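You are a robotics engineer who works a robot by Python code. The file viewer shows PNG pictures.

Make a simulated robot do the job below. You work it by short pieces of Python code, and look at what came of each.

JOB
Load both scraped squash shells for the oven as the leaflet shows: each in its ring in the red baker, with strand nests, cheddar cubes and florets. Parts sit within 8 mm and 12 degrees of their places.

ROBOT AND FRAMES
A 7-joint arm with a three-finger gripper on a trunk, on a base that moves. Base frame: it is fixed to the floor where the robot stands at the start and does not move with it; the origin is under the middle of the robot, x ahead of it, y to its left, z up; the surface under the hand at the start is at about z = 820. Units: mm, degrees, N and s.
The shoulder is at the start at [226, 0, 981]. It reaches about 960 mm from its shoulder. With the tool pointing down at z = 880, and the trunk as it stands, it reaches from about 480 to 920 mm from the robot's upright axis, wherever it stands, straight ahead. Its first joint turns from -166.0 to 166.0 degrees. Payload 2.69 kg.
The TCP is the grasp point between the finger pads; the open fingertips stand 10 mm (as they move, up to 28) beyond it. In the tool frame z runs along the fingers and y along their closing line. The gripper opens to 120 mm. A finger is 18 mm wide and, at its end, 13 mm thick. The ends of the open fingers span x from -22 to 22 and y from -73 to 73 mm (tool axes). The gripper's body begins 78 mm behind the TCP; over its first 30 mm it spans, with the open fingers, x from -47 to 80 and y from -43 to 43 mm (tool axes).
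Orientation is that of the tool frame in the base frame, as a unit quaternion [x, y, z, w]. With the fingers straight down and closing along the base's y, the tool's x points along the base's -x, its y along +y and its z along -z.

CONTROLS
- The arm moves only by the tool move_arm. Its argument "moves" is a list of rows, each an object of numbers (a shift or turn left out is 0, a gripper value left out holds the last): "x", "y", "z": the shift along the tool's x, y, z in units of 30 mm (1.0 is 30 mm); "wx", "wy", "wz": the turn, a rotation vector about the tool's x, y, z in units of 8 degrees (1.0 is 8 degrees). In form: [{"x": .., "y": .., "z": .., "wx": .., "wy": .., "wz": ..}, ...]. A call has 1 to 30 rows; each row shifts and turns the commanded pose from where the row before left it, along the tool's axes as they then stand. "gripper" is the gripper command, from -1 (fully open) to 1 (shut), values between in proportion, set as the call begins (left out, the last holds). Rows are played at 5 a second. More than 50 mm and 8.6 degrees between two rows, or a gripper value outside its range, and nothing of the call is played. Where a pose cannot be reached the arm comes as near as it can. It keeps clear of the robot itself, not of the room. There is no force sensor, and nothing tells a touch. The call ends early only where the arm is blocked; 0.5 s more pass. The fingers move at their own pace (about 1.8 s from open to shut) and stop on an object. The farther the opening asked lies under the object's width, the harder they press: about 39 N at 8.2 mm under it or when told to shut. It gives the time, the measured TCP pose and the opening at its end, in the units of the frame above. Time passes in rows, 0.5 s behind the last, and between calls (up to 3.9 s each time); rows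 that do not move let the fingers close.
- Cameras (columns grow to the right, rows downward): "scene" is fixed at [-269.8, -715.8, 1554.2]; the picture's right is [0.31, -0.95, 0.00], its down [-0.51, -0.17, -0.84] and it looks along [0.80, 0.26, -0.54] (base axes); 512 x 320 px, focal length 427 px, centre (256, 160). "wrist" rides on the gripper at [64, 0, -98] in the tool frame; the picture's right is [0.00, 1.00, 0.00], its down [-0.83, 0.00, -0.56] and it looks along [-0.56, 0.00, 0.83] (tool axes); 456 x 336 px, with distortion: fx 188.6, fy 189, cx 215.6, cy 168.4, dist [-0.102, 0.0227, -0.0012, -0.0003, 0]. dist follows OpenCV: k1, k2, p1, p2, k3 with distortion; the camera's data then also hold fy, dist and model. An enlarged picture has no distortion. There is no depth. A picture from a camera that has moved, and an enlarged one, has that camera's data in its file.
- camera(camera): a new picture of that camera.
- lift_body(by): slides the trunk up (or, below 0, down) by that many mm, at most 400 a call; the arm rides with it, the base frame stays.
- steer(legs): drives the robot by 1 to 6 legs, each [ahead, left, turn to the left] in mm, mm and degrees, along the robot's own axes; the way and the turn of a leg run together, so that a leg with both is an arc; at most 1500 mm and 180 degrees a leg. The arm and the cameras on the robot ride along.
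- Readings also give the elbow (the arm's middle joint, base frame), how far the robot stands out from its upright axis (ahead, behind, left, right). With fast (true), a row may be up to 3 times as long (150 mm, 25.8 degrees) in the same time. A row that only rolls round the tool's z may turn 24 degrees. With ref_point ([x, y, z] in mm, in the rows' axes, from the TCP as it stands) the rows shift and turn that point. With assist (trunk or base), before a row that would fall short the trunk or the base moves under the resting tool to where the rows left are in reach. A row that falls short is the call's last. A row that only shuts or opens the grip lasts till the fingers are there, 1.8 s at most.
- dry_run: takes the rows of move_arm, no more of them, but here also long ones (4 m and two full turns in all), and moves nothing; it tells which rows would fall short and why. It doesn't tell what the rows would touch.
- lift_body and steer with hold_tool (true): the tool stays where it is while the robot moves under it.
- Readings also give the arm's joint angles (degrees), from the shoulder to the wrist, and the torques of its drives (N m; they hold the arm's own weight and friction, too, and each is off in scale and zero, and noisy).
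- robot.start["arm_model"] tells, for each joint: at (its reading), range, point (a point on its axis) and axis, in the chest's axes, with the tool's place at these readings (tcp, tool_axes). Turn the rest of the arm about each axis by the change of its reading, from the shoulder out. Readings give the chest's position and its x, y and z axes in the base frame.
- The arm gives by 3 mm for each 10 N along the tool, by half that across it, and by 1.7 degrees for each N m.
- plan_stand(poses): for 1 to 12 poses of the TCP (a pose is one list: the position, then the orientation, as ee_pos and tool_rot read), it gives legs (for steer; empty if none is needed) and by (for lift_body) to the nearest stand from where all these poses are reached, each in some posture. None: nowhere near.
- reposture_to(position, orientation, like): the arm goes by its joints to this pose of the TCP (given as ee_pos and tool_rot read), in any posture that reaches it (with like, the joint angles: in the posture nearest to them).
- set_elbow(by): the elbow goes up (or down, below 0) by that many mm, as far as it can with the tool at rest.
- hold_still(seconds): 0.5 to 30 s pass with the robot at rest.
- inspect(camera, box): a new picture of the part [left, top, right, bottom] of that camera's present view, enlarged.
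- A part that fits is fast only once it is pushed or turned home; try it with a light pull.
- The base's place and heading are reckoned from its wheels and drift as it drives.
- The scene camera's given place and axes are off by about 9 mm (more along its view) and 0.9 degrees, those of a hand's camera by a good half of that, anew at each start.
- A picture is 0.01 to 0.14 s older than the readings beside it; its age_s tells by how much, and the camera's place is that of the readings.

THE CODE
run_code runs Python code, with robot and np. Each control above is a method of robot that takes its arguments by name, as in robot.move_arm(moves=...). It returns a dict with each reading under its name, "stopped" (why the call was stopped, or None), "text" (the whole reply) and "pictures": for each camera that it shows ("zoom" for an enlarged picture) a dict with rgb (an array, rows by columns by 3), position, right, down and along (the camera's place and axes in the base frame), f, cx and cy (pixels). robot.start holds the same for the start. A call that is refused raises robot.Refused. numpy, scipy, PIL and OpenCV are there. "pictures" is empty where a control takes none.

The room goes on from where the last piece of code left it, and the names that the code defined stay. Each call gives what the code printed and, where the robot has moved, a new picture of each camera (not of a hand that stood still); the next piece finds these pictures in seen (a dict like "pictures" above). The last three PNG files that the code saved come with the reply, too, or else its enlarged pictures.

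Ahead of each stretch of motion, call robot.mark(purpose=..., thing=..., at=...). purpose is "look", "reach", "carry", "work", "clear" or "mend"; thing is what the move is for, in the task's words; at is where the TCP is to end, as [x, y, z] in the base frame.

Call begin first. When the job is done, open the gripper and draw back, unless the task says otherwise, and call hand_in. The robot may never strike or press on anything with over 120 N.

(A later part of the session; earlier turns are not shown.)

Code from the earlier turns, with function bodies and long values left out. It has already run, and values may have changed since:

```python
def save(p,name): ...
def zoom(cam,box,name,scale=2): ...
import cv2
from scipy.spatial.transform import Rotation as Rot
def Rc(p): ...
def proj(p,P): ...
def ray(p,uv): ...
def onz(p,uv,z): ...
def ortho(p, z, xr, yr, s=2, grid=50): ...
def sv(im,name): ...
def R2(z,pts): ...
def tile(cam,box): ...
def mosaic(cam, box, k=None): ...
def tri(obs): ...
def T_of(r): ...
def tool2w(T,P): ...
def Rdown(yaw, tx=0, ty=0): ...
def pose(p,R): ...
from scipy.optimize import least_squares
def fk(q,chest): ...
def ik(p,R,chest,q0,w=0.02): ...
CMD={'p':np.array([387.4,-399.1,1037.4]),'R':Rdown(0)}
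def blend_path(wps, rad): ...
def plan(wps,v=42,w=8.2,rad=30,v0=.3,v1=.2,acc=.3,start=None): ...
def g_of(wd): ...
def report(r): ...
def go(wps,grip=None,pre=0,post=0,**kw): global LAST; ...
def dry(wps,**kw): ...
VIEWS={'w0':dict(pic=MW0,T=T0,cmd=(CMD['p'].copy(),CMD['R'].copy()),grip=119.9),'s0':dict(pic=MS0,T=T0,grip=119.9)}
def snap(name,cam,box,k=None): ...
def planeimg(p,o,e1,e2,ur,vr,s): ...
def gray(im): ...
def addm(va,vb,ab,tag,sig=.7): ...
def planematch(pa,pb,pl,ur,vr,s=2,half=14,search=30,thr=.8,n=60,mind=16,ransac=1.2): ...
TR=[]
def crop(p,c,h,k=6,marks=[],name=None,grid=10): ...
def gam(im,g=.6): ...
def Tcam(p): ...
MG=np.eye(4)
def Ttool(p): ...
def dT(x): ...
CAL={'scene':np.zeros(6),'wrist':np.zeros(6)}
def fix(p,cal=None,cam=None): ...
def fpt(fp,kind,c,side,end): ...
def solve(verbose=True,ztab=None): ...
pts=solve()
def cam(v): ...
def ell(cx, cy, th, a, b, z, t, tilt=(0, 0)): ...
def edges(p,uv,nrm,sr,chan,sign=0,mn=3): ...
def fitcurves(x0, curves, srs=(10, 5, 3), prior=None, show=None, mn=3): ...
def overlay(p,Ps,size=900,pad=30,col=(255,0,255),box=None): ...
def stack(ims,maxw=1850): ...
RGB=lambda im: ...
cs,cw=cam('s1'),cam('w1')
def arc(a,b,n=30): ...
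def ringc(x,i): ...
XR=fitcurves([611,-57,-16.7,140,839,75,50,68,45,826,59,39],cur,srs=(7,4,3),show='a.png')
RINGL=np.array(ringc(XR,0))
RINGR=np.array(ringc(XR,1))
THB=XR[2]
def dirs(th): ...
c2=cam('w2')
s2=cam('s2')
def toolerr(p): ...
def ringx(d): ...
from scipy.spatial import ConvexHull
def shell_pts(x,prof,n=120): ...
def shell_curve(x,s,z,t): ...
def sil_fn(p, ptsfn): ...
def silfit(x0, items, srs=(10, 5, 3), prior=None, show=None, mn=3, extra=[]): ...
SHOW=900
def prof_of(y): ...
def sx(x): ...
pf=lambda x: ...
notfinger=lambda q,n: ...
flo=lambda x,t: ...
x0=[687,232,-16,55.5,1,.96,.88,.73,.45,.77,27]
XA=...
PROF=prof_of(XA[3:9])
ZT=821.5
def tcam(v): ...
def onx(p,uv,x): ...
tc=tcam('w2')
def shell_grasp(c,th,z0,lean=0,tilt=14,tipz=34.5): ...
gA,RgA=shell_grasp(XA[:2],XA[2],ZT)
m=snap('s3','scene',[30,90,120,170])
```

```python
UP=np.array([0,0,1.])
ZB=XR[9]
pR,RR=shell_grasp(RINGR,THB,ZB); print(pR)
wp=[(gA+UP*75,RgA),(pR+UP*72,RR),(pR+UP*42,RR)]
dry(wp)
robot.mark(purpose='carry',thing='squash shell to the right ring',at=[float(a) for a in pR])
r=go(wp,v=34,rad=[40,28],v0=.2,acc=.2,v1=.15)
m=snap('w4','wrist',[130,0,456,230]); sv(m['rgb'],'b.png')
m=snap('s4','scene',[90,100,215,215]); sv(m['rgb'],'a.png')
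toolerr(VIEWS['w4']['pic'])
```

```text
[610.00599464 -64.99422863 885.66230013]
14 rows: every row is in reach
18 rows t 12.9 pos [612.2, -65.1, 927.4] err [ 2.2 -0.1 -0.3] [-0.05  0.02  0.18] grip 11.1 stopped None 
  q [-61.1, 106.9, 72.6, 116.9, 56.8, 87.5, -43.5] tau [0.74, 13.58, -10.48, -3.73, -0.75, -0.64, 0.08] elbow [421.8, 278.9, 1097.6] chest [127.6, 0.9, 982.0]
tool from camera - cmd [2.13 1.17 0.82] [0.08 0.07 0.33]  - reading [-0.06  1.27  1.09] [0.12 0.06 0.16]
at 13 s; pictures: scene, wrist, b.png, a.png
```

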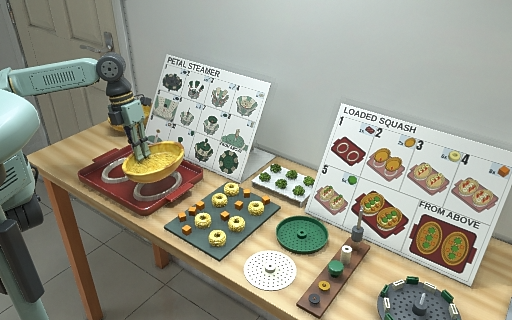

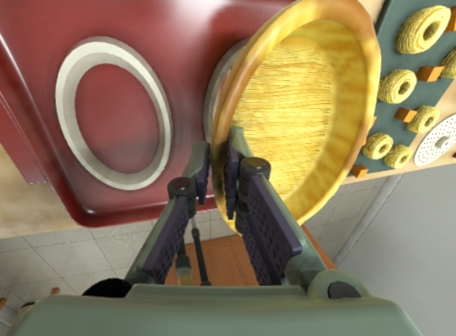

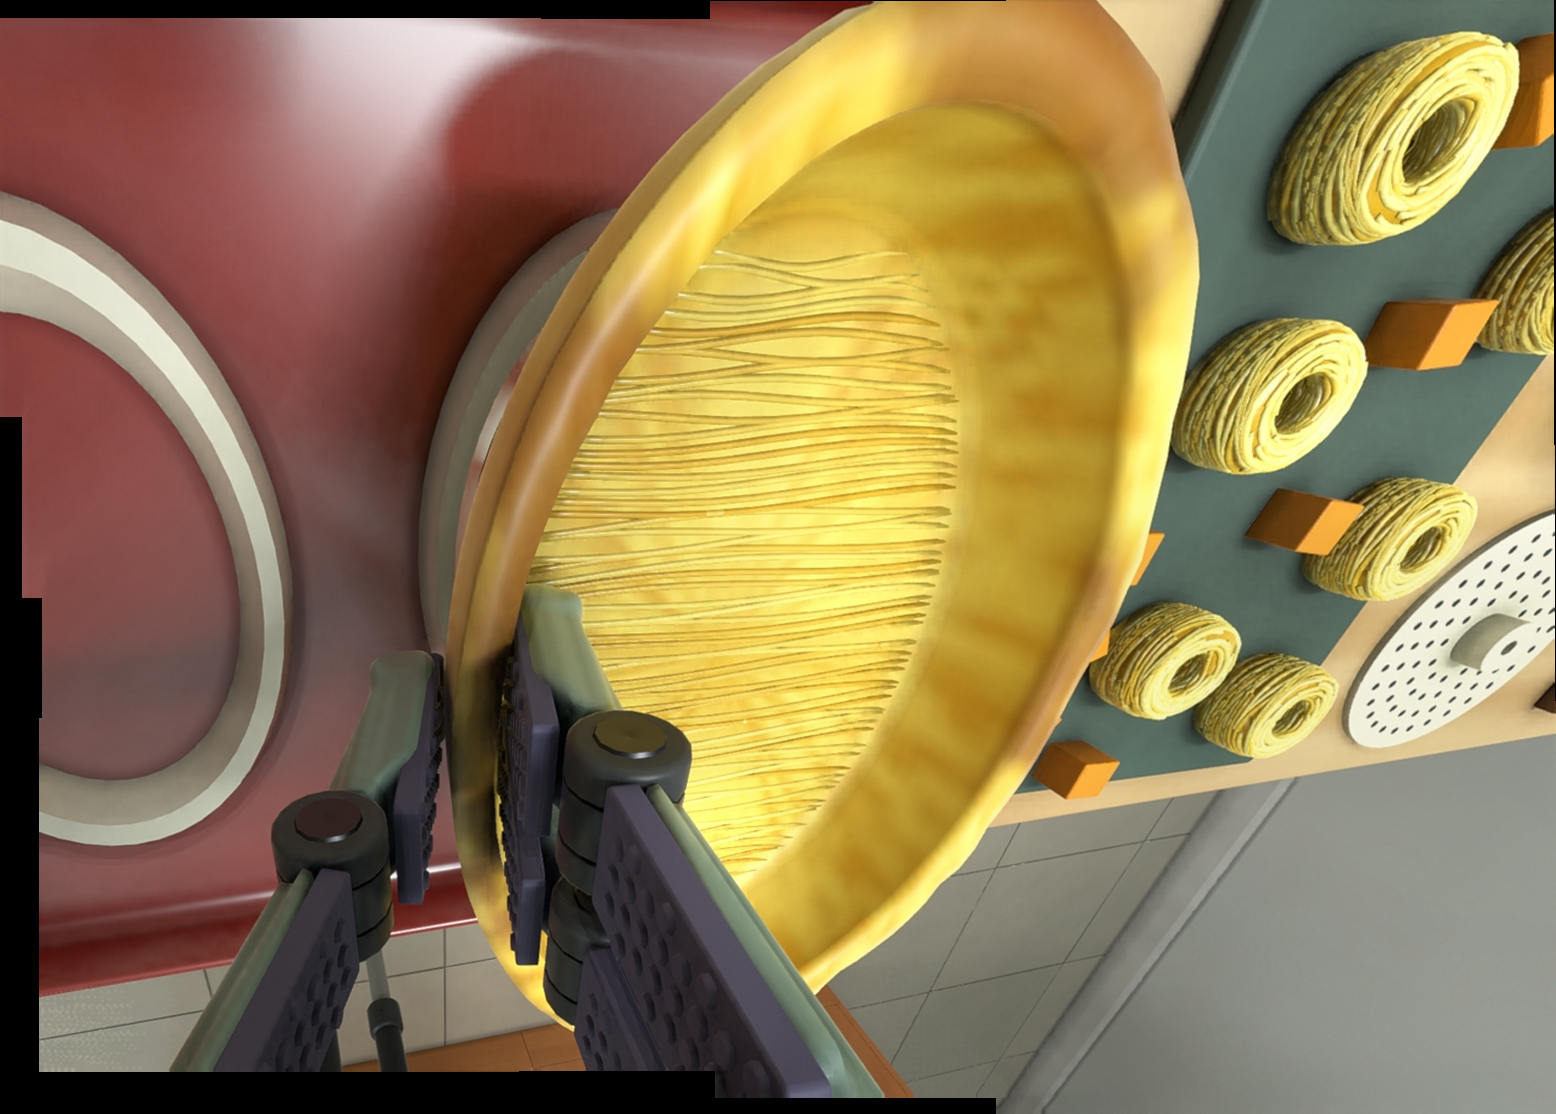

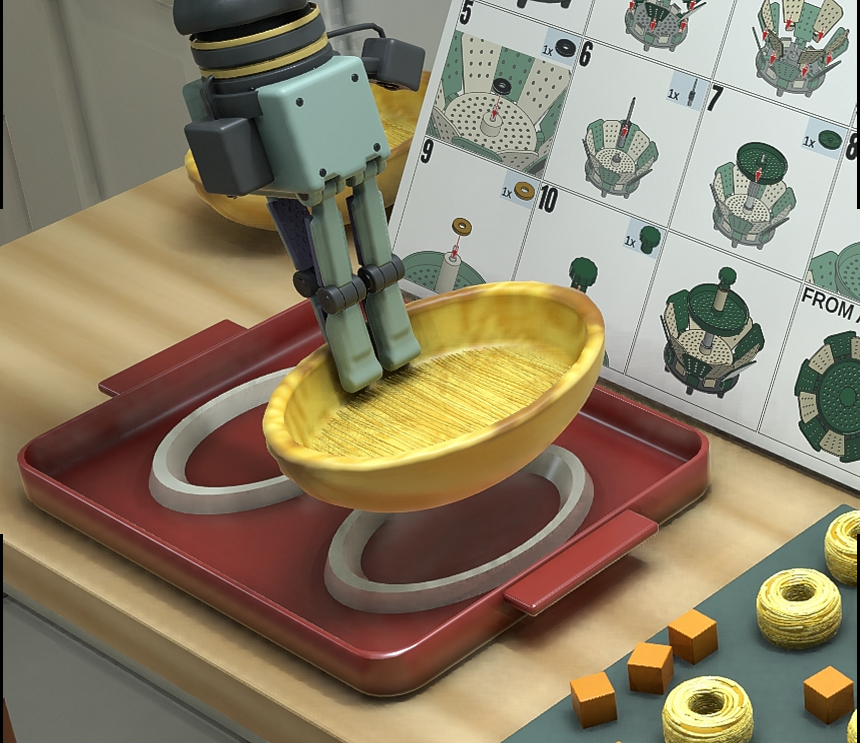

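```python
c4,s4=cam('w4'),cam('s4')
def finger_mask(v,wd=None,grow=2.5):
    # region of the picture covered by the gripper
    p=cam(v); T=VIEWS[v].get('Tt',None)
    if T is None: T=Ttool(VIEWS['w'+v[1:]]['pic'])
    w=VIEWS[v]['grip'] if wd is None else wd
    m=np.zeros(p['rgb'].shape[:2],'uint8')
    for B in finger_boxes(w,grow):
        P=tool2w(T,B); q=(P-p['position'])@Rc(p).T
        if (q[:,2]<5).any(): P=P[q[:,2]>=5]
        if len(P)<3: continue
        cv2.fillConvexPoly(m,cv2.convexHull(np.clip(proj(p,P),-2e4,2e4).astype('int32')),1)
    return m
def tipz(w): return -31.6+np.sqrt(59.7**2-(w/2+13.1-30)**2)
def finger_boxes(w,g=0):
    tz=tipz(w); out=[]
    for c,s in ((0,-1),(13,1),(-13,1)):
        out.append(np.array([(c+a*(9+g),s*y,z) for a in (-1,1) for y,z in ((w/2-g,tz+g),(w/2+13+g,tz+g),(w/2-g,tz-50),(w/2+22+g,tz-50))]))
        out.append(np.array([(c+a*(11+g),s*y,z) for a in (-1,1) for y,z in ((w/2-g,tz-44),(w/2+23+g,tz-40),(w/2+23+g,tz-60),(17-g,-80),(41+g,-84))]))
    out.append(np.array([(x,y,z) for x in (-47,30) for y in (-43,43) for z in (-78,-140)]))
    return out
print([round(tipz(w),1) for w in (0,11,17,25,40,50,60,120)])
def keepmask(m):
    def f(q,n):
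        x=np.clip(q[:,0].astype(int),0,m.shape[1]-1); y=np.clip(q[:,1].astype(int),0,m.shape[0]-1); return m[y,x]==0
    return f
pf6=lambda x:shell_pts(x,PROF)
x0=[RINGR[0]+2,RINGR[1]+1,ZB+42,THB,0,0]
xs=silfit(x0,[(c4,pf6,keepmask(finger_mask('w4'))),(s4,pf6,keepmask(finger_mask('s4')))],srs=(14,8,4),show='a.png')
x3=silfit([*XA[:2],ZT,XA[2],0,0],[(cam('w3'),pf6,keepmask(finger_mask('w3'))),(cam('s3'),pf6,keepmask(finger_mask('s3')))],srs=(14,8,4))
cur=[(c4,lambda d,t:(lambda x:ell(*ringc(x,0),x[2],x[5],x[6],x[4],t))(ringx([d[0],d[1],0,0])),arc(180,380),RGB,0),(c4,lambda d,t:(lambda x:ell(*ringc(x,0),x[2],x[7],x[8],x[4],t))(ringx([d[0],d[1],0,0])),arc(180,380),RGB,0)]
d=fitcurves([0,0],cur,srs=(10,5,3))
```

```text
[np.float64(25.7), np.float64(27.0), np.float64(27.5), np.float64(27.9), np.float64(28.0), np.float64(27.5), np.float64(26.6), np.float64(9.7)]
fit [594.317, -124.459, 865.908, -17.29, -0.674, -0.425] n [78, 104] med [0.92, 0.82]
fit [687.235, 230.965, 821.268, -16.628, -0.61, -0.269] n [76, 105] med [0.97, 0.5]
fit [ 1.17 -0.27] n [25, 25] med [0.39, 0.2]
at 13 s; pictures: a.png
```

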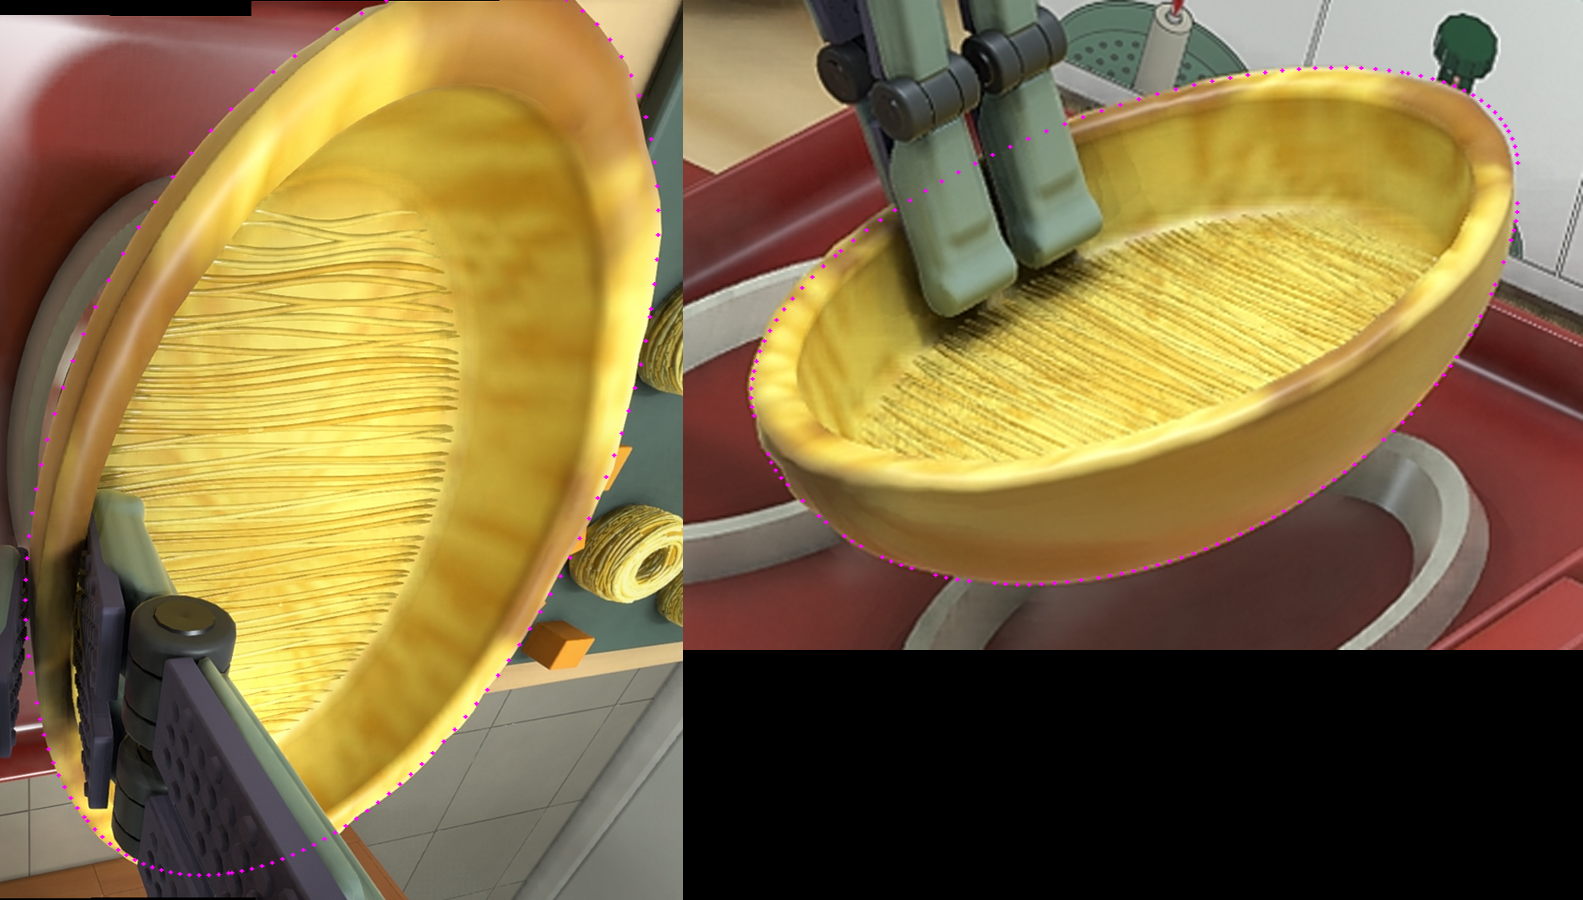

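```python
p0=CMD['p'].copy(); R0=CMD['R'].copy(); cor=np.array([-1.8,-0.2,0])
r=go([(p0+cor-UP*18,R0),(p0+cor-UP*41,R0)],v=16,rad=8,v0=.4,v1=.2,acc=.25)
m=snap('w5','wrist',[130,0,456,230]); 
m=snap('s5','scene',[100,125,215,220]); 
toolerr(VIEWS['w5']['pic'])
xs=silfit([*RINGR,ZB,THB,0,0],[(cam('w5'),pf6,keepmask(finger_mask('w5'))),(cam('s5'),pf6,keepmask(finger_mask('s5')))],srs=(14,8,4),show='a.png')
```

```text
6 rows t 14.7 pos [609.7, -64.1, 885.8] err [ 1.5  1.1 -0.9] [-0.18 -0.01 -0.18] grip 11.1 stopped None 
  q [-61.4, 104.3, 76.9, 120.0, 60.9, 83.9, -43.5] tau [1.65, 13.3, -9.81, -2.81, -0.63, -0.07, 0.07] elbow [420.3, 288.2, 1080.0] chest [127.5, 0.9, 982.1]
tool from camera - cmd [ 1.7  -0.48  1.25] [-0.22  0.08  0.04]  - reading [ 0.21 -1.58  2.11] [-0.05  0.08  0.22]
fit [591.58, -125.188, 826.634, -16.711, 0.049, -0.471] n [75, 104] med [0.69, 0.68]
at 15 s; pictures: scene, wrist, a.png
```

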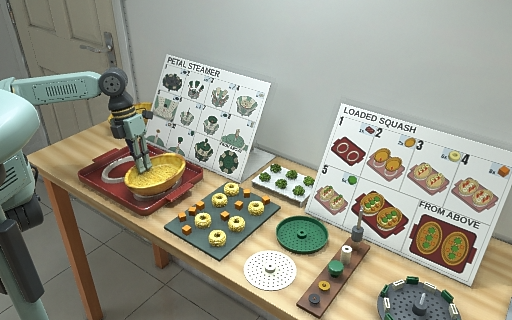

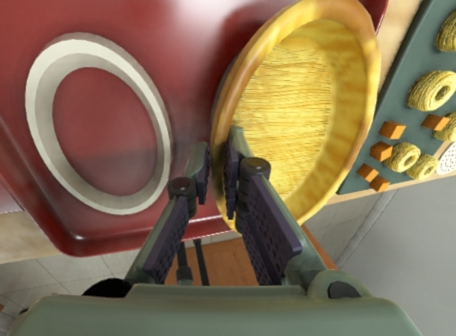

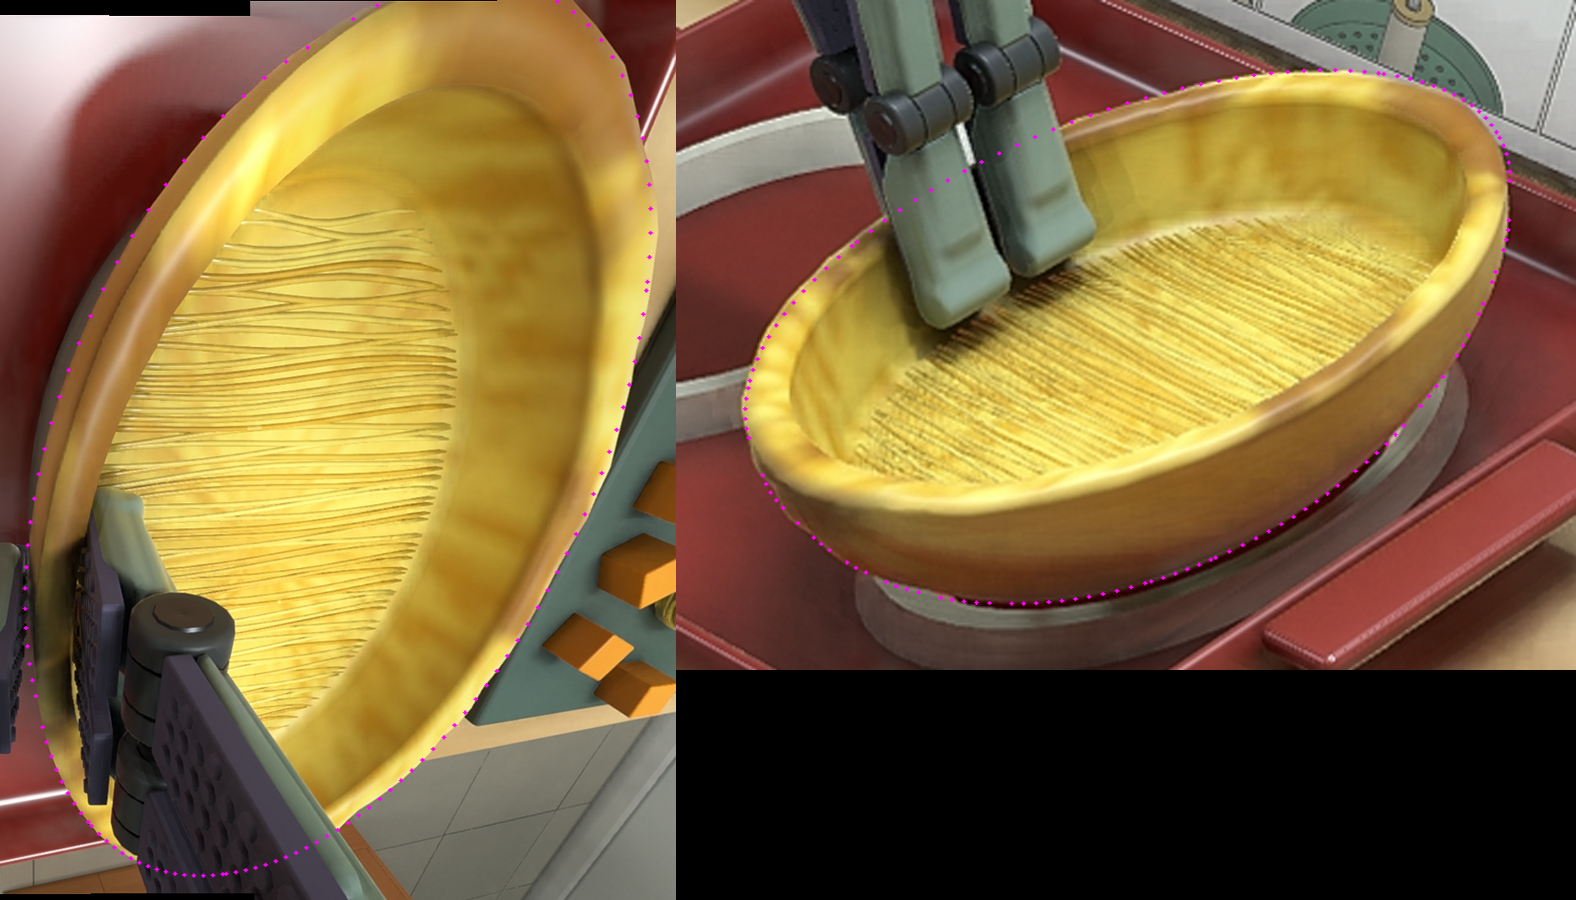

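```python
pf3=lambda x:shell_pts(sx(x),PROF)
keepB=lambda q,n:q[:,0]<828-(q[:,1]-300)*.3-6
XB=silfit([893,140,-24],[(s2,pf3,keepB),(cw,pf3,keepmask(finger_mask('w1',grow=1)))],srs=(14,8,4),show='a.png')
q=np.array(LAST['joint angles']); ch=np.array(LAST['chest position'])
for lean in (8,12,16,20):
    g,R=shell_grasp(XB[:2],XB[2],ZT,lean=lean,tipz=31+22*np.sin(np.radians(lean)))
    g2,R2=shell_grasp(RINGL,THB,ZB,lean=lean,tipz=31+22*np.sin(np.radians(lean)))
    print(lean,g.round(1))
    for p,RR_ in ((g,R),(g-R[:,2]*90,R),(g+UP*60,R),(g2,R2)):
        qq,e=ik(p,RR_,ch,q); print('   ',qq.round(0),round(e,1),fk(qq,ch)[2][3].round(0))
# leaflet 2 edge
Q=pts[[t['tag']=='leaf2' for t in TR]]; c0=Q.mean(0); nl2=np.linalg.svd(Q-c0)[2][2]
def onplane(p,uv,c,n): v=ray(p,uv); o=p['position']; return o+v*(((c-o)@n)/(v@n))[:,None]
L2=np.vstack([onplane(s2,[(777,500),(909,27)],c0,nl2),onplane(cs,[(1038,631),(1208,85)],c0,nl2)]); print(L2.round(0))
```

```text
fit [890.694, 139.241, -20.525] n [85, 37] med [0.47, 0.46]
8 [909.  198.8 881.5]
    [-27. 100.  89.  11.  73. 100.  32.] 5.9 [ 559.  131. 1045.]
    [-29. 107.  89.  11.  71. 105.  32.] 26.0 [ 546.  139. 1085.]
    [-27. 105.  89.  11.  72. 104.  31.] 16.1 [ 553.  129. 1073.]
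    [-77.  99.  76. 115.  66.  86. -25.] 0.0 [ 341.  338. 1046.]
12 [907.3 199.7 882.7]
    [-36.  99.  86.  26.  71.  96.  25.] 0.1 [ 536.  179. 1043.]
    [-31. 106.  87.  11.  71. 104.  33.] 11.7 [ 542.  146. 1085.]
    [-28. 104.  87.  12.  71. 102.  31.] 5.2 [ 551.  135. 1074.]
    [-79.  98.  75. 118.  68.  83. -25.] 0.0 [ 326.  344. 1039.]
16 [905.7 200.6 883.7]
    [-43.  98.  84.  38.  70.  91.  21.] 0.0 [ 513.  215. 1039.]
    [-38. 106.  83.  22.  69. 100.  28.] 0.1 [ 523.  184. 1083.]
    [-37. 104.  83.  27.  69.  97.  24.] 0.1 [ 526.  185. 1070.]
    [-82.  96.  74. 121.  70.  80. -26.] 0.0 [ 310.  349. 1031.]
20 [904.1 201.4 884.6]
    [-48.  97.  82.  46.  70.  86.  18.] 0.0 [ 494.  240. 1033.]
    [-47. 104.  80.  39.  68.  95.  21.] 0.0 [ 489.  233. 1075.]
    [-44. 102.  81.  39.  69.  92.  19.] 0.0 [ 504.  220. 1064.]
    [-85.  95.  73. 124.  72.  78. -27.] 0.0 [ 295.  354. 1022.]
[[ 806.   60.  825.]
 [ 948.   16. 1084.]
 [ 683. -340.  827.]
 [ 823. -384. 1085.]]
at 15 s; pictures: a.png
```

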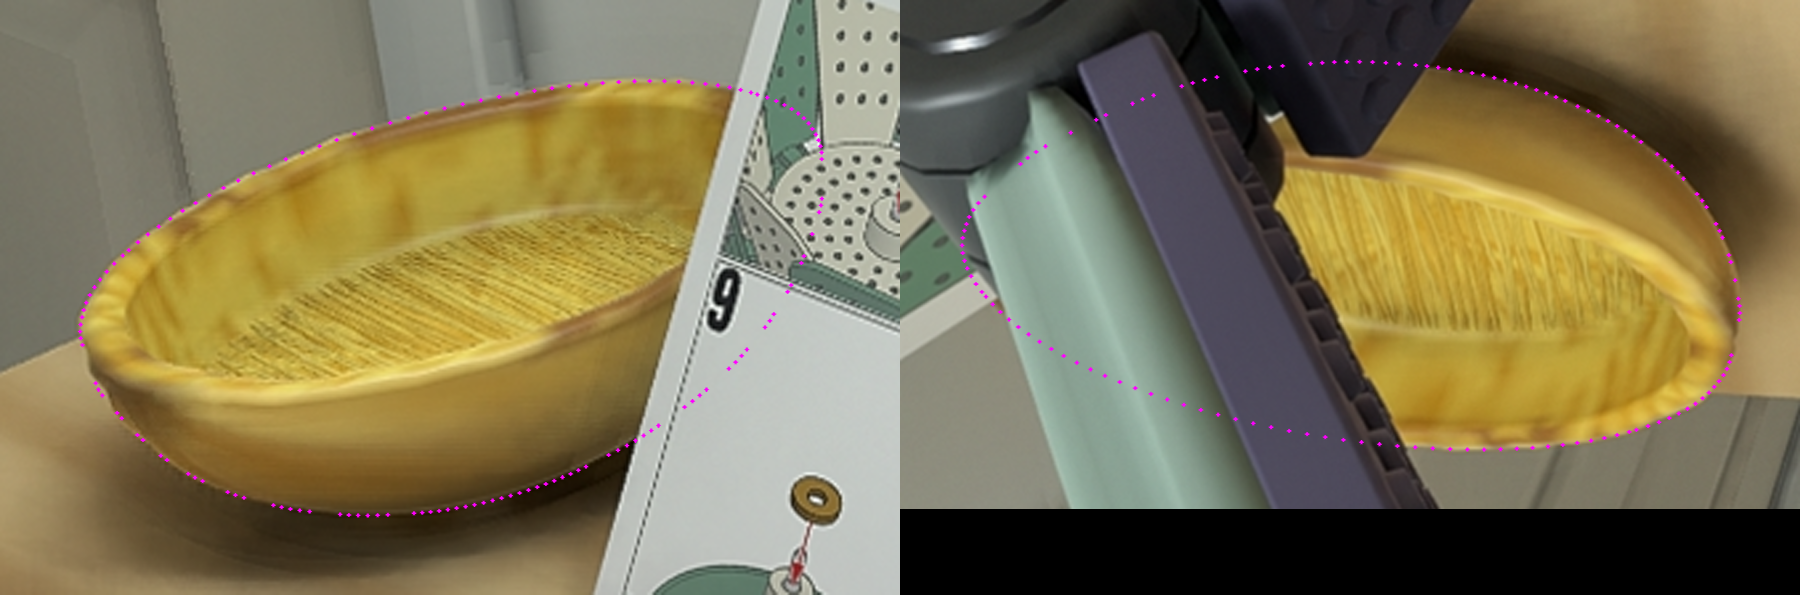

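```python
LEAN=18; TZB=31+22*np.sin(np.radians(LEAN))
gB,RgB=shell_grasp(XB[:2],XB[2],ZT,lean=LEAN,tipz=TZB)
p0=CMD['p'].copy(); R0=CMD['R'].copy()
hovB=gB-RgB[:,2]*70
wp=[(p0-R0[:,2]*70,R0),(hovB+np.array([-25,0,15]),RgB),(hovB,RgB)]
dry(wp+[(gB,RgB)],rad=[35,25,10])
robot.mark(purpose='clear',thing='first squash shell',at=[float(a) for a in wp[0][0]])
r=go([],grip=38,post=1)
robot.mark(purpose='reach',thing='far squash shell',at=[float(a) for a in gB])
r=go(wp,rad=[35,25])
m=snap('w6','wrist',[130,0,456,230]); 
m=snap('s6','scene',[90,85,215,215]); 
toolerr(VIEWS['w6']['pic'])
keepB=lambda q,n:np.ones(len(q),bool)
XB2=silfit(XB,[(cam('w6'),pf3,keepmask(finger_mask('w6')))],srs=(14,8,4),show='a.png')
SHR=silfit([*RINGR,ZB,THB,0,0],[(cam('s6'),pf6,None)],srs=(10,6,4),show='b.png',prior=lambda x:[(x[2]-ZB)*3,x[4],x[5]])
```

```text
16 rows: every row is in reach
1 rows t 15.4 pos [609.7, -66.2, 887.0] err [ 1.5 -1.   0.3] [-0.18 -0.01 -0.18] grip 37.5 stopped None 
  q [-61.4, 104.3, 76.8, 120.1, 60.8, 83.9, -43.6] tau [1.47, 14.11, -9.61, -3.16, -0.44, -0.2, 0.06] elbow [420.3, 288.2, 1080.0] chest [127.5, 0.9, 982.0]
14 rows t 18.7 pos [888.9, 227.0, 947.9] err [-1.4  3.3 -0.9] [-0.04  0.26 -0.18] grip 37.5 stopped None 
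  q [-43.0, 102.0, 77.7, 33.5, 72.8, 96.9, 22.9] tau [1.91, 26.43, -6.0, 1.12, -0.73, -0.37, 0.06] elbow [505.9, 212.8, 1065.4] chest [127.4, 1.0, 982.0]
tool from camera - cmd [-0.88  1.24 -0.25] [-0.02  0.38 -0.07]  - reading [ 0.52 -2.08  0.66] [0.02 0.13 0.11]
fit [891.479, 140.541, -19.077] n [93] med [0.55]
fit [592.513, -122.845, 824.99, -16.929, 0.729, -0.249] n [120] med [0.63]
at 19 s; pictures: scene, wrist, a.png, b.png
```

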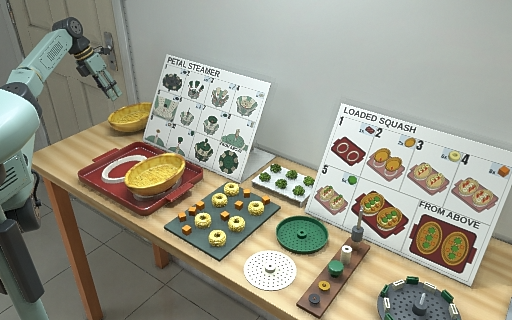

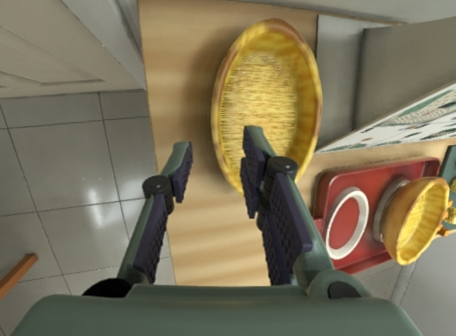

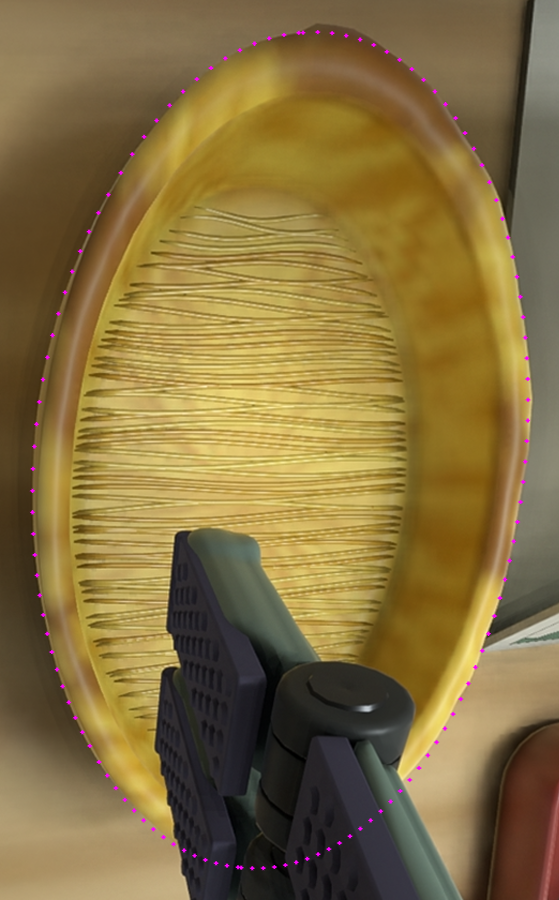

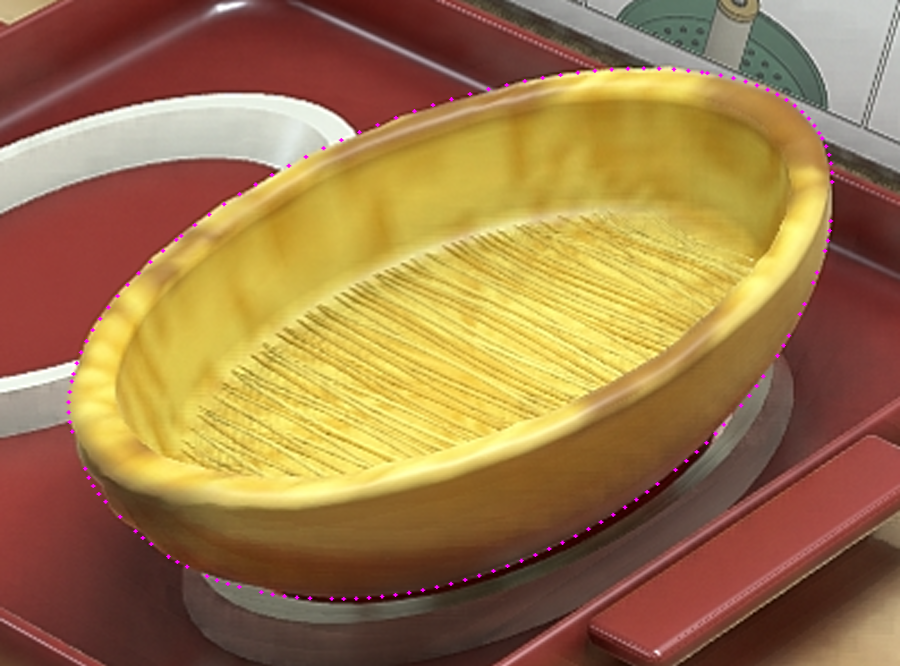

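```python
gB,RgB=shell_grasp(XB2[:2],-19.3,ZT,lean=LEAN,tipz=TZB)
gBc=gB-np.array([-0.5,1.2,0])
r=go([(gBc-RgB[:,2]*35,RgB),(gBc,RgB)],v=28,rad=15)
r=go([],grip=0,post=1)
m=snap('w7','wrist',[150,0,400,230]); 
toolerr(VIEWS['w7']['pic'])
xb=silfit([*XB2[:2],ZT,XB2[2],0,0],[(cam('w7'),pf6,keepmask(finger_mask('w7')))],srs=(14,8,4),show='a.png',prior=lambda x:[(x[2]-ZT)])
nB,uB=dirs(THB)
def nu(n,u,z): return nB*n+uB*u+UP*z
def tonu(p): p=np.asarray(p); return np.stack([p[...,:2]@nB[:2],p[...,:2]@uB[:2]],-1)
pL,RL=shell_grasp(RINGL,THB,ZB,lean=LEAN,tipz=TZB)
print(tonu(gB),tonu(pL),tonu(L2))
wp=[(gBc+UP*62-nB*12,RgB),(nu(tonu(pL)[0]+25,tonu(gB)[1]-10,pL[2]+62),RL),(pL+UP*64,RL),(pL+UP*40,RL)]
rows,Pk,Rk=plan(wp,v=36,rad=[35,110,22],v0=.2,acc=.2,v1=.15)
Ploc=(shell_pts(np.array([*XB2[:2],ZT,-19.3,0,0]),PROF)-gBc)@RgB
edge=L2[0]+np.linspace(0,1,100)[:,None]*(L2[1]-L2[0])
from scipy.spatial.distance import cdist
print([round(cdist(Ploc@R.T+p,edge).min()) for p,R in zip(Pk,Rk)]); dry(wp,v=36,rad=[35,110,22],v0=.2,acc=.2,v1=.15)
```

```text
6 rows t 20.1 pos [905.9, 201.1, 883.1] err [ 1.  -0.3 -1.1] [ 0.01  0.21 -0.08] grip 37.5 stopped None 
  q [-44.7, 96.4, 79.3, 42.1, 74.5, 89.8, 17.5] tau [1.5, 26.19, -7.22, 1.51, -0.62, -0.39, -0.03] elbow [501.3, 226.8, 1029.9] chest [127.5, 0.9, 982.0]
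1 rows t 21.3 pos [905.8, 200.7, 884.0] err [ 0.9 -0.7 -0.2] [ 0.15  0.29 -0.19] grip 11.1 stopped None 
  q [-44.7, 96.4, 79.4, 42.3, 74.6, 89.7, 17.4] tau [1.22, 27.05, -7.84, 1.13, -0.94, -0.48, -0.06] elbow [501.3, 226.8, 1029.9] chest [127.6, 0.9, 982.0]
tool from camera - cmd [-1.04 -3.43 -0.05] [ 0.22  0.34 -0.1 ]  - reading [-1.96 -2.73  0.17] [0.06 0.05 0.1 ]
fit [890.31, 152.056, 832.825, -9.545, 6.926, -9.017] n [48] med [0.83]
[804.91148125 459.41307793] [593.83026659 259.21869654] [[ 753.0092857   294.4251054 ]
 [ 900.94611547  293.99373012]
 [ 752.59550896 -124.83035878]
 [ 899.80402792 -124.76285419]]
[39, 38, 37, 39, 45, 58, 72, 82, 86, 88, 93, 105, 118, 125, 122, 120]
16 rows: every row is in reach
at 21 s; pictures: scene, wrist, a.png
```

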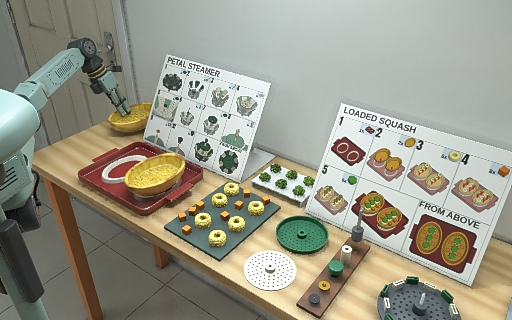

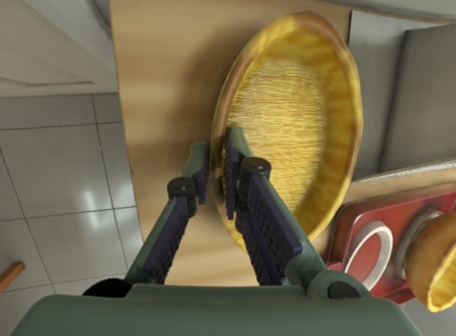

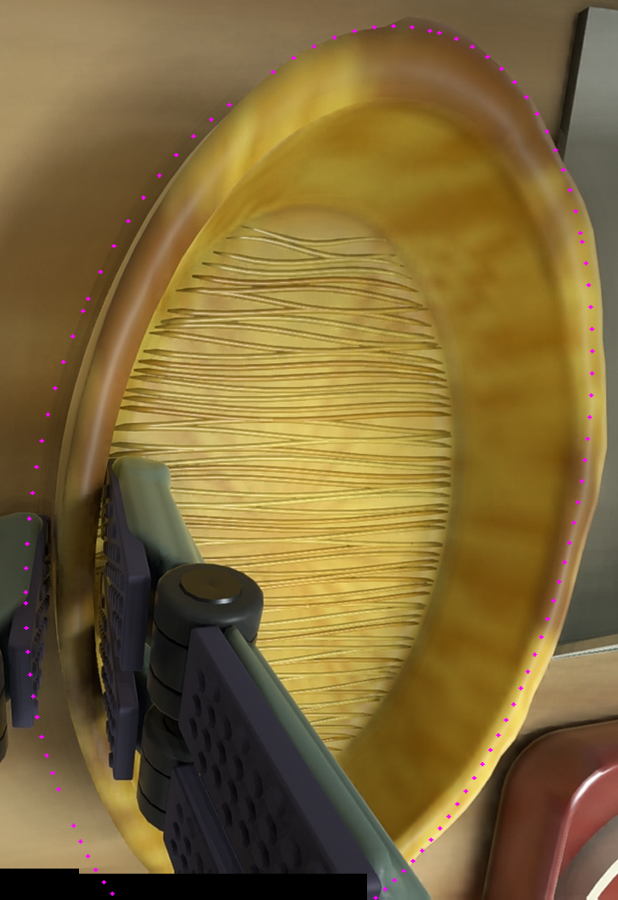

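```python
robot.mark(purpose='carry',thing='second squash shell to the left ring',at=[float(a) for a in pL])
r=go(wp,v=36,rad=[35,110,22],v0=.2,acc=.2,v1=.15)
m=snap('w8','wrist',[130,0,456,250]); sv(m['rgb'],'b.png')
m=snap('s8','scene',[60,85,215,215]); 
toolerr(VIEWS['w8']['pic'])
xs=silfit([*RINGL,ZB+40,THB,0,0],[(cam('w8'),pf6,keepmask(finger_mask('w8'))),(cam('s8'),pf6,keepmask(finger_mask('s8')))],srs=(14,8,4),show='a.png',prior=lambda x:[x[4],x[5]])
```

```text
16 rows t 24.9 pos [644.1, 74.0, 927.5] err [ 0.3  0.7 -0.2] [ 0.01 -0.05 -0.02] grip 11.1 stopped None 
  q [-82.2, 98.2, 68.3, 119.0, 66.8, 82.3, -26.1] tau [1.55, 14.48, -10.66, -3.22, -0.46, -0.92, 0.04] elbow [307.0, 349.9, 1044.7] chest [125.5, 0.8, 980.0]
tool from camera - cmd [ 0.31 -0.58  1.77] [ 0.09 -0.03  0.14]  - reading [-0.01 -1.3   1.95] [0.08 0.02 0.16]
fit [632.875, 9.707, 866.722, -17.215, -0.444, -0.555] n [78, 106] med [0.76, 0.53]
at 25 s; pictures: scene, wrist, b.png, a.png
```

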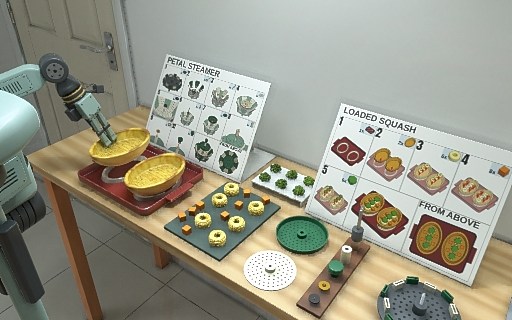

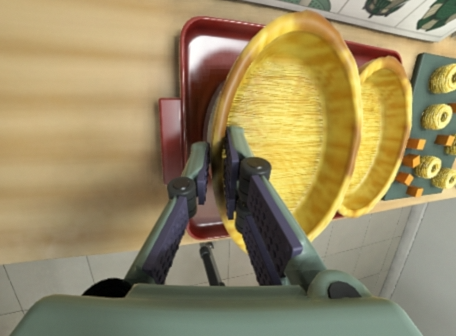

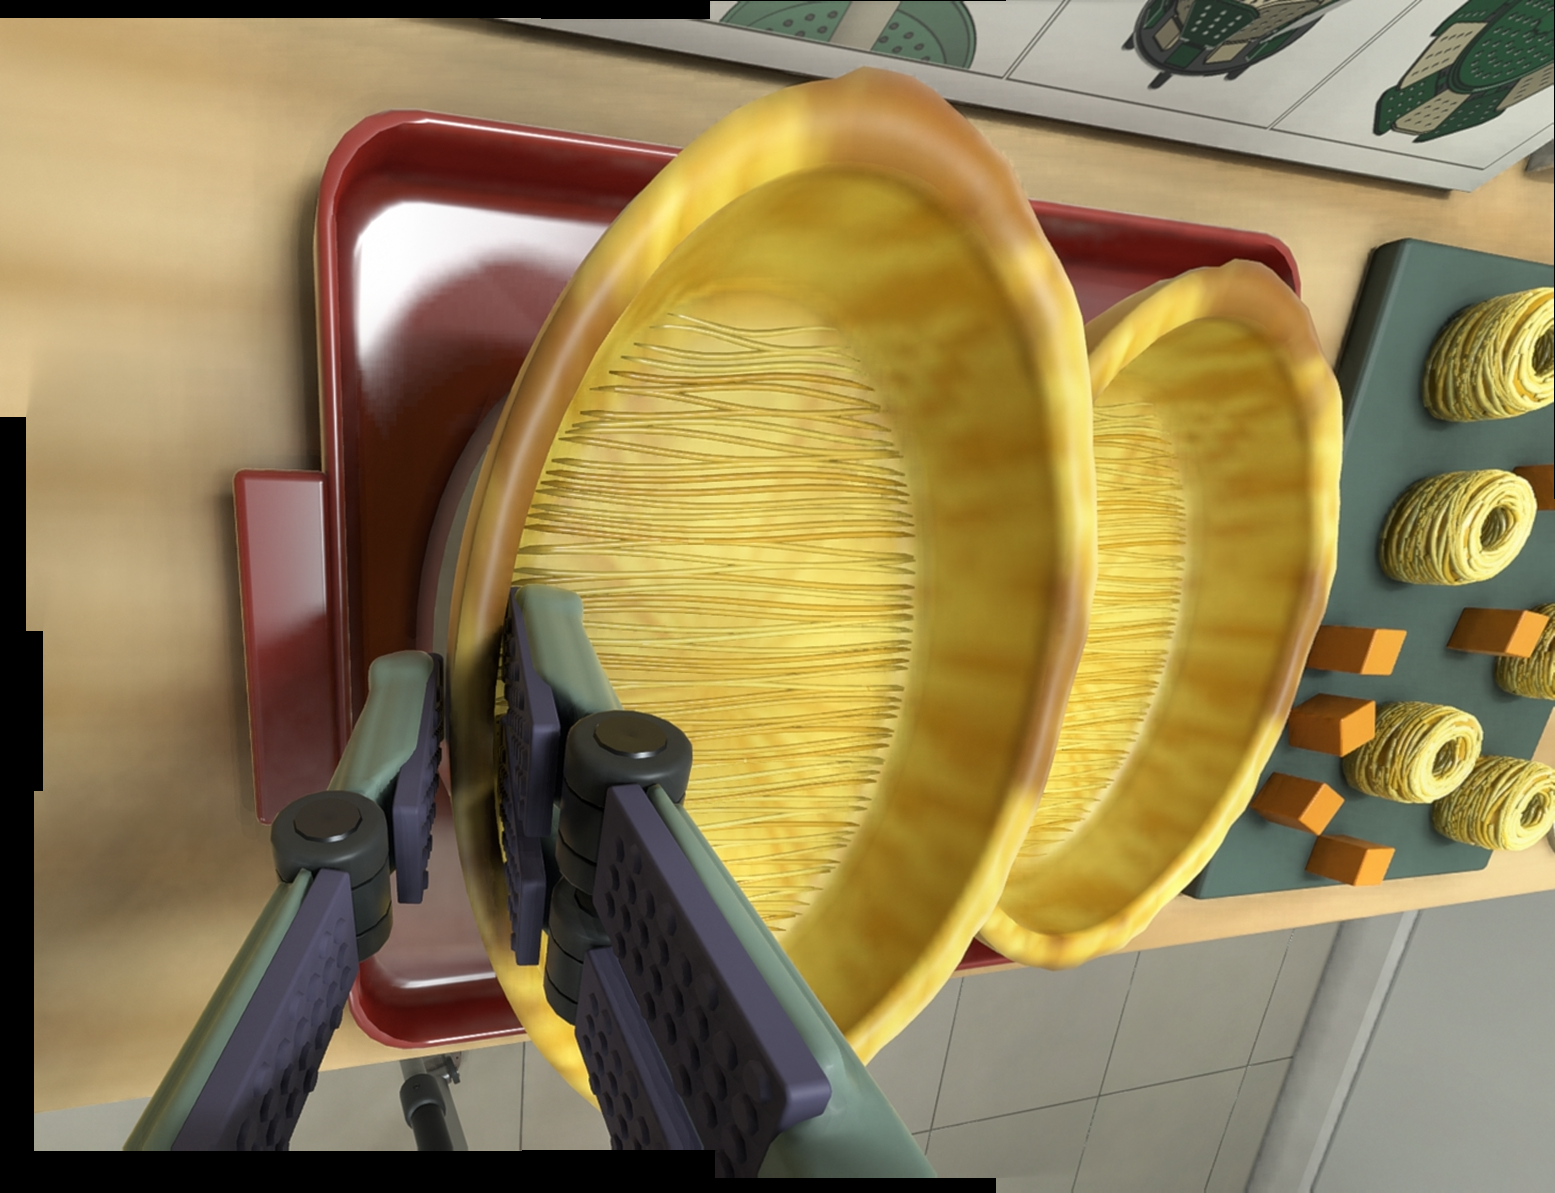

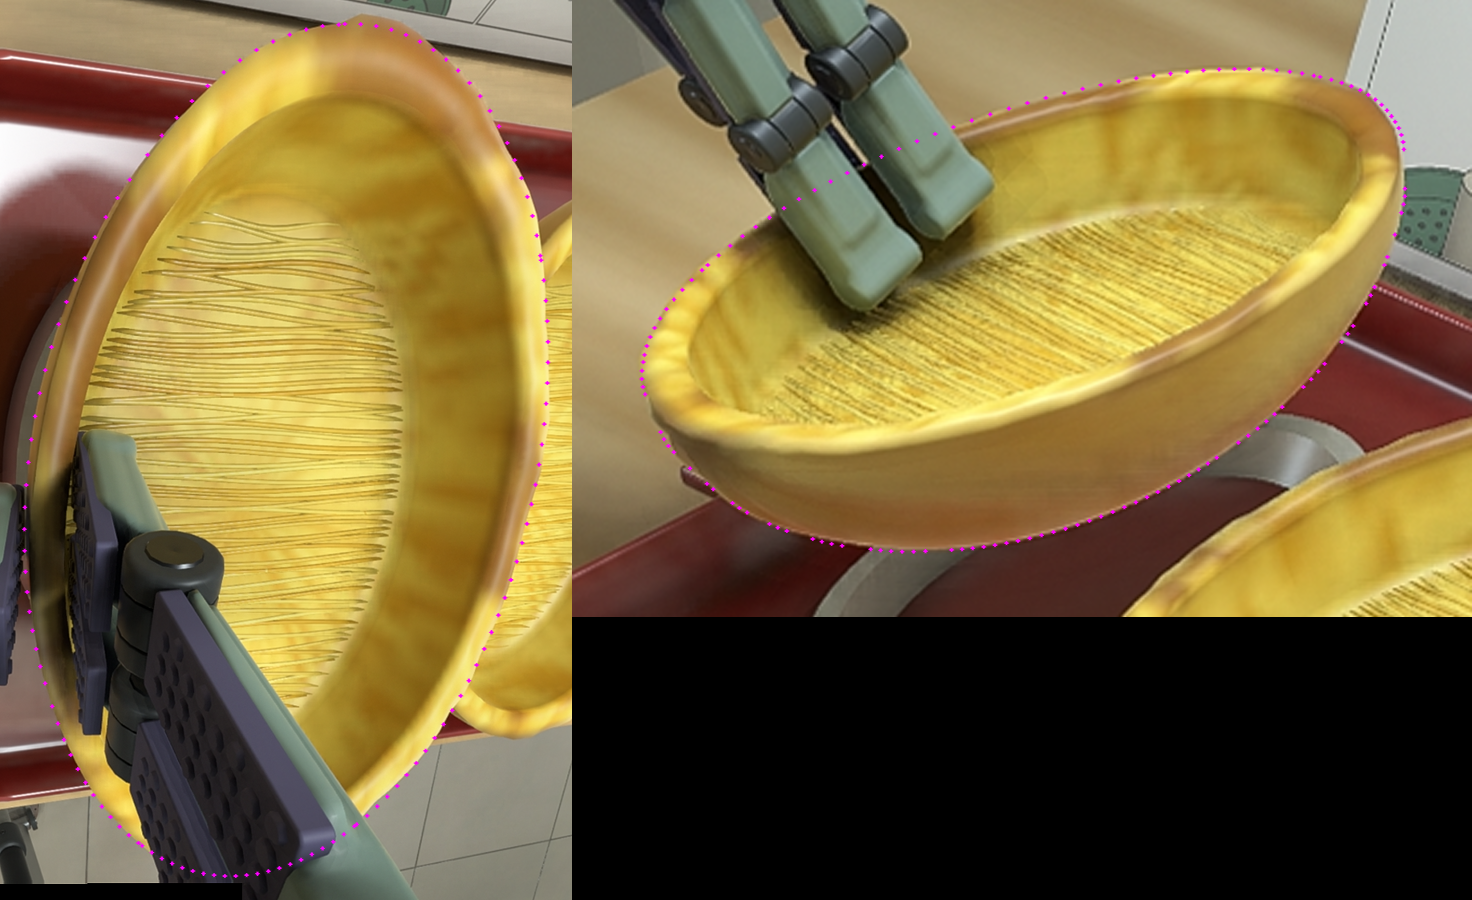

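```python
p0=CMD['p'].copy(); R0=CMD['R'].copy(); cor=np.array([0.4,1.0,0])
r=go([(p0+cor-UP*18,R0),(p0+cor-UP*41,R0)],v=16,rad=8,v0=.4,v1=.2,acc=.25)
m=snap('w9','wrist',[130,0,456,250]); 
m=snap('s9','scene',[70,105,215,215]); 
toolerr(VIEWS['w9']['pic'])
xs=silfit([*RINGL,ZB,THB,0,0],[(cam('w9'),pf6,keepmask(finger_mask('w9'))),(cam('s9'),pf6,lambda q,n:keepmask(finger_mask('s9'))(q,n)&(n[:,1]<.2))],srs=(10,6,4),show='a.png',prior=lambda x:[x[4],x[5]])
```

```text
6 rows t 26.3 pos [646.1, 74.7, 887.7] err [1.9 0.4 1. ] [ 0.01 -0.05 -0.02] grip 11.1 stopped None 
  q [-83.1, 95.4, 72.9, 121.5, 71.1, 79.5, -25.8] tau [1.21, 13.81, -9.78, -1.86, -0.43, -0.67, 0.07] elbow [303.1, 353.5, 1024.0] chest [125.4, 0.8, 980.1]
tool from camera - cmd [0.06 0.01 2.62] [0.04 0.03 0.02]  - reading [-1.86 -0.41  1.6 ] [0.03 0.07 0.04]
fit [632.917, 10.997, 826.749, -17.456, -0.749, -0.608] n [78, 45] med [0.9, 0.49]
at 26 s; pictures: scene, wrist, a.png
```

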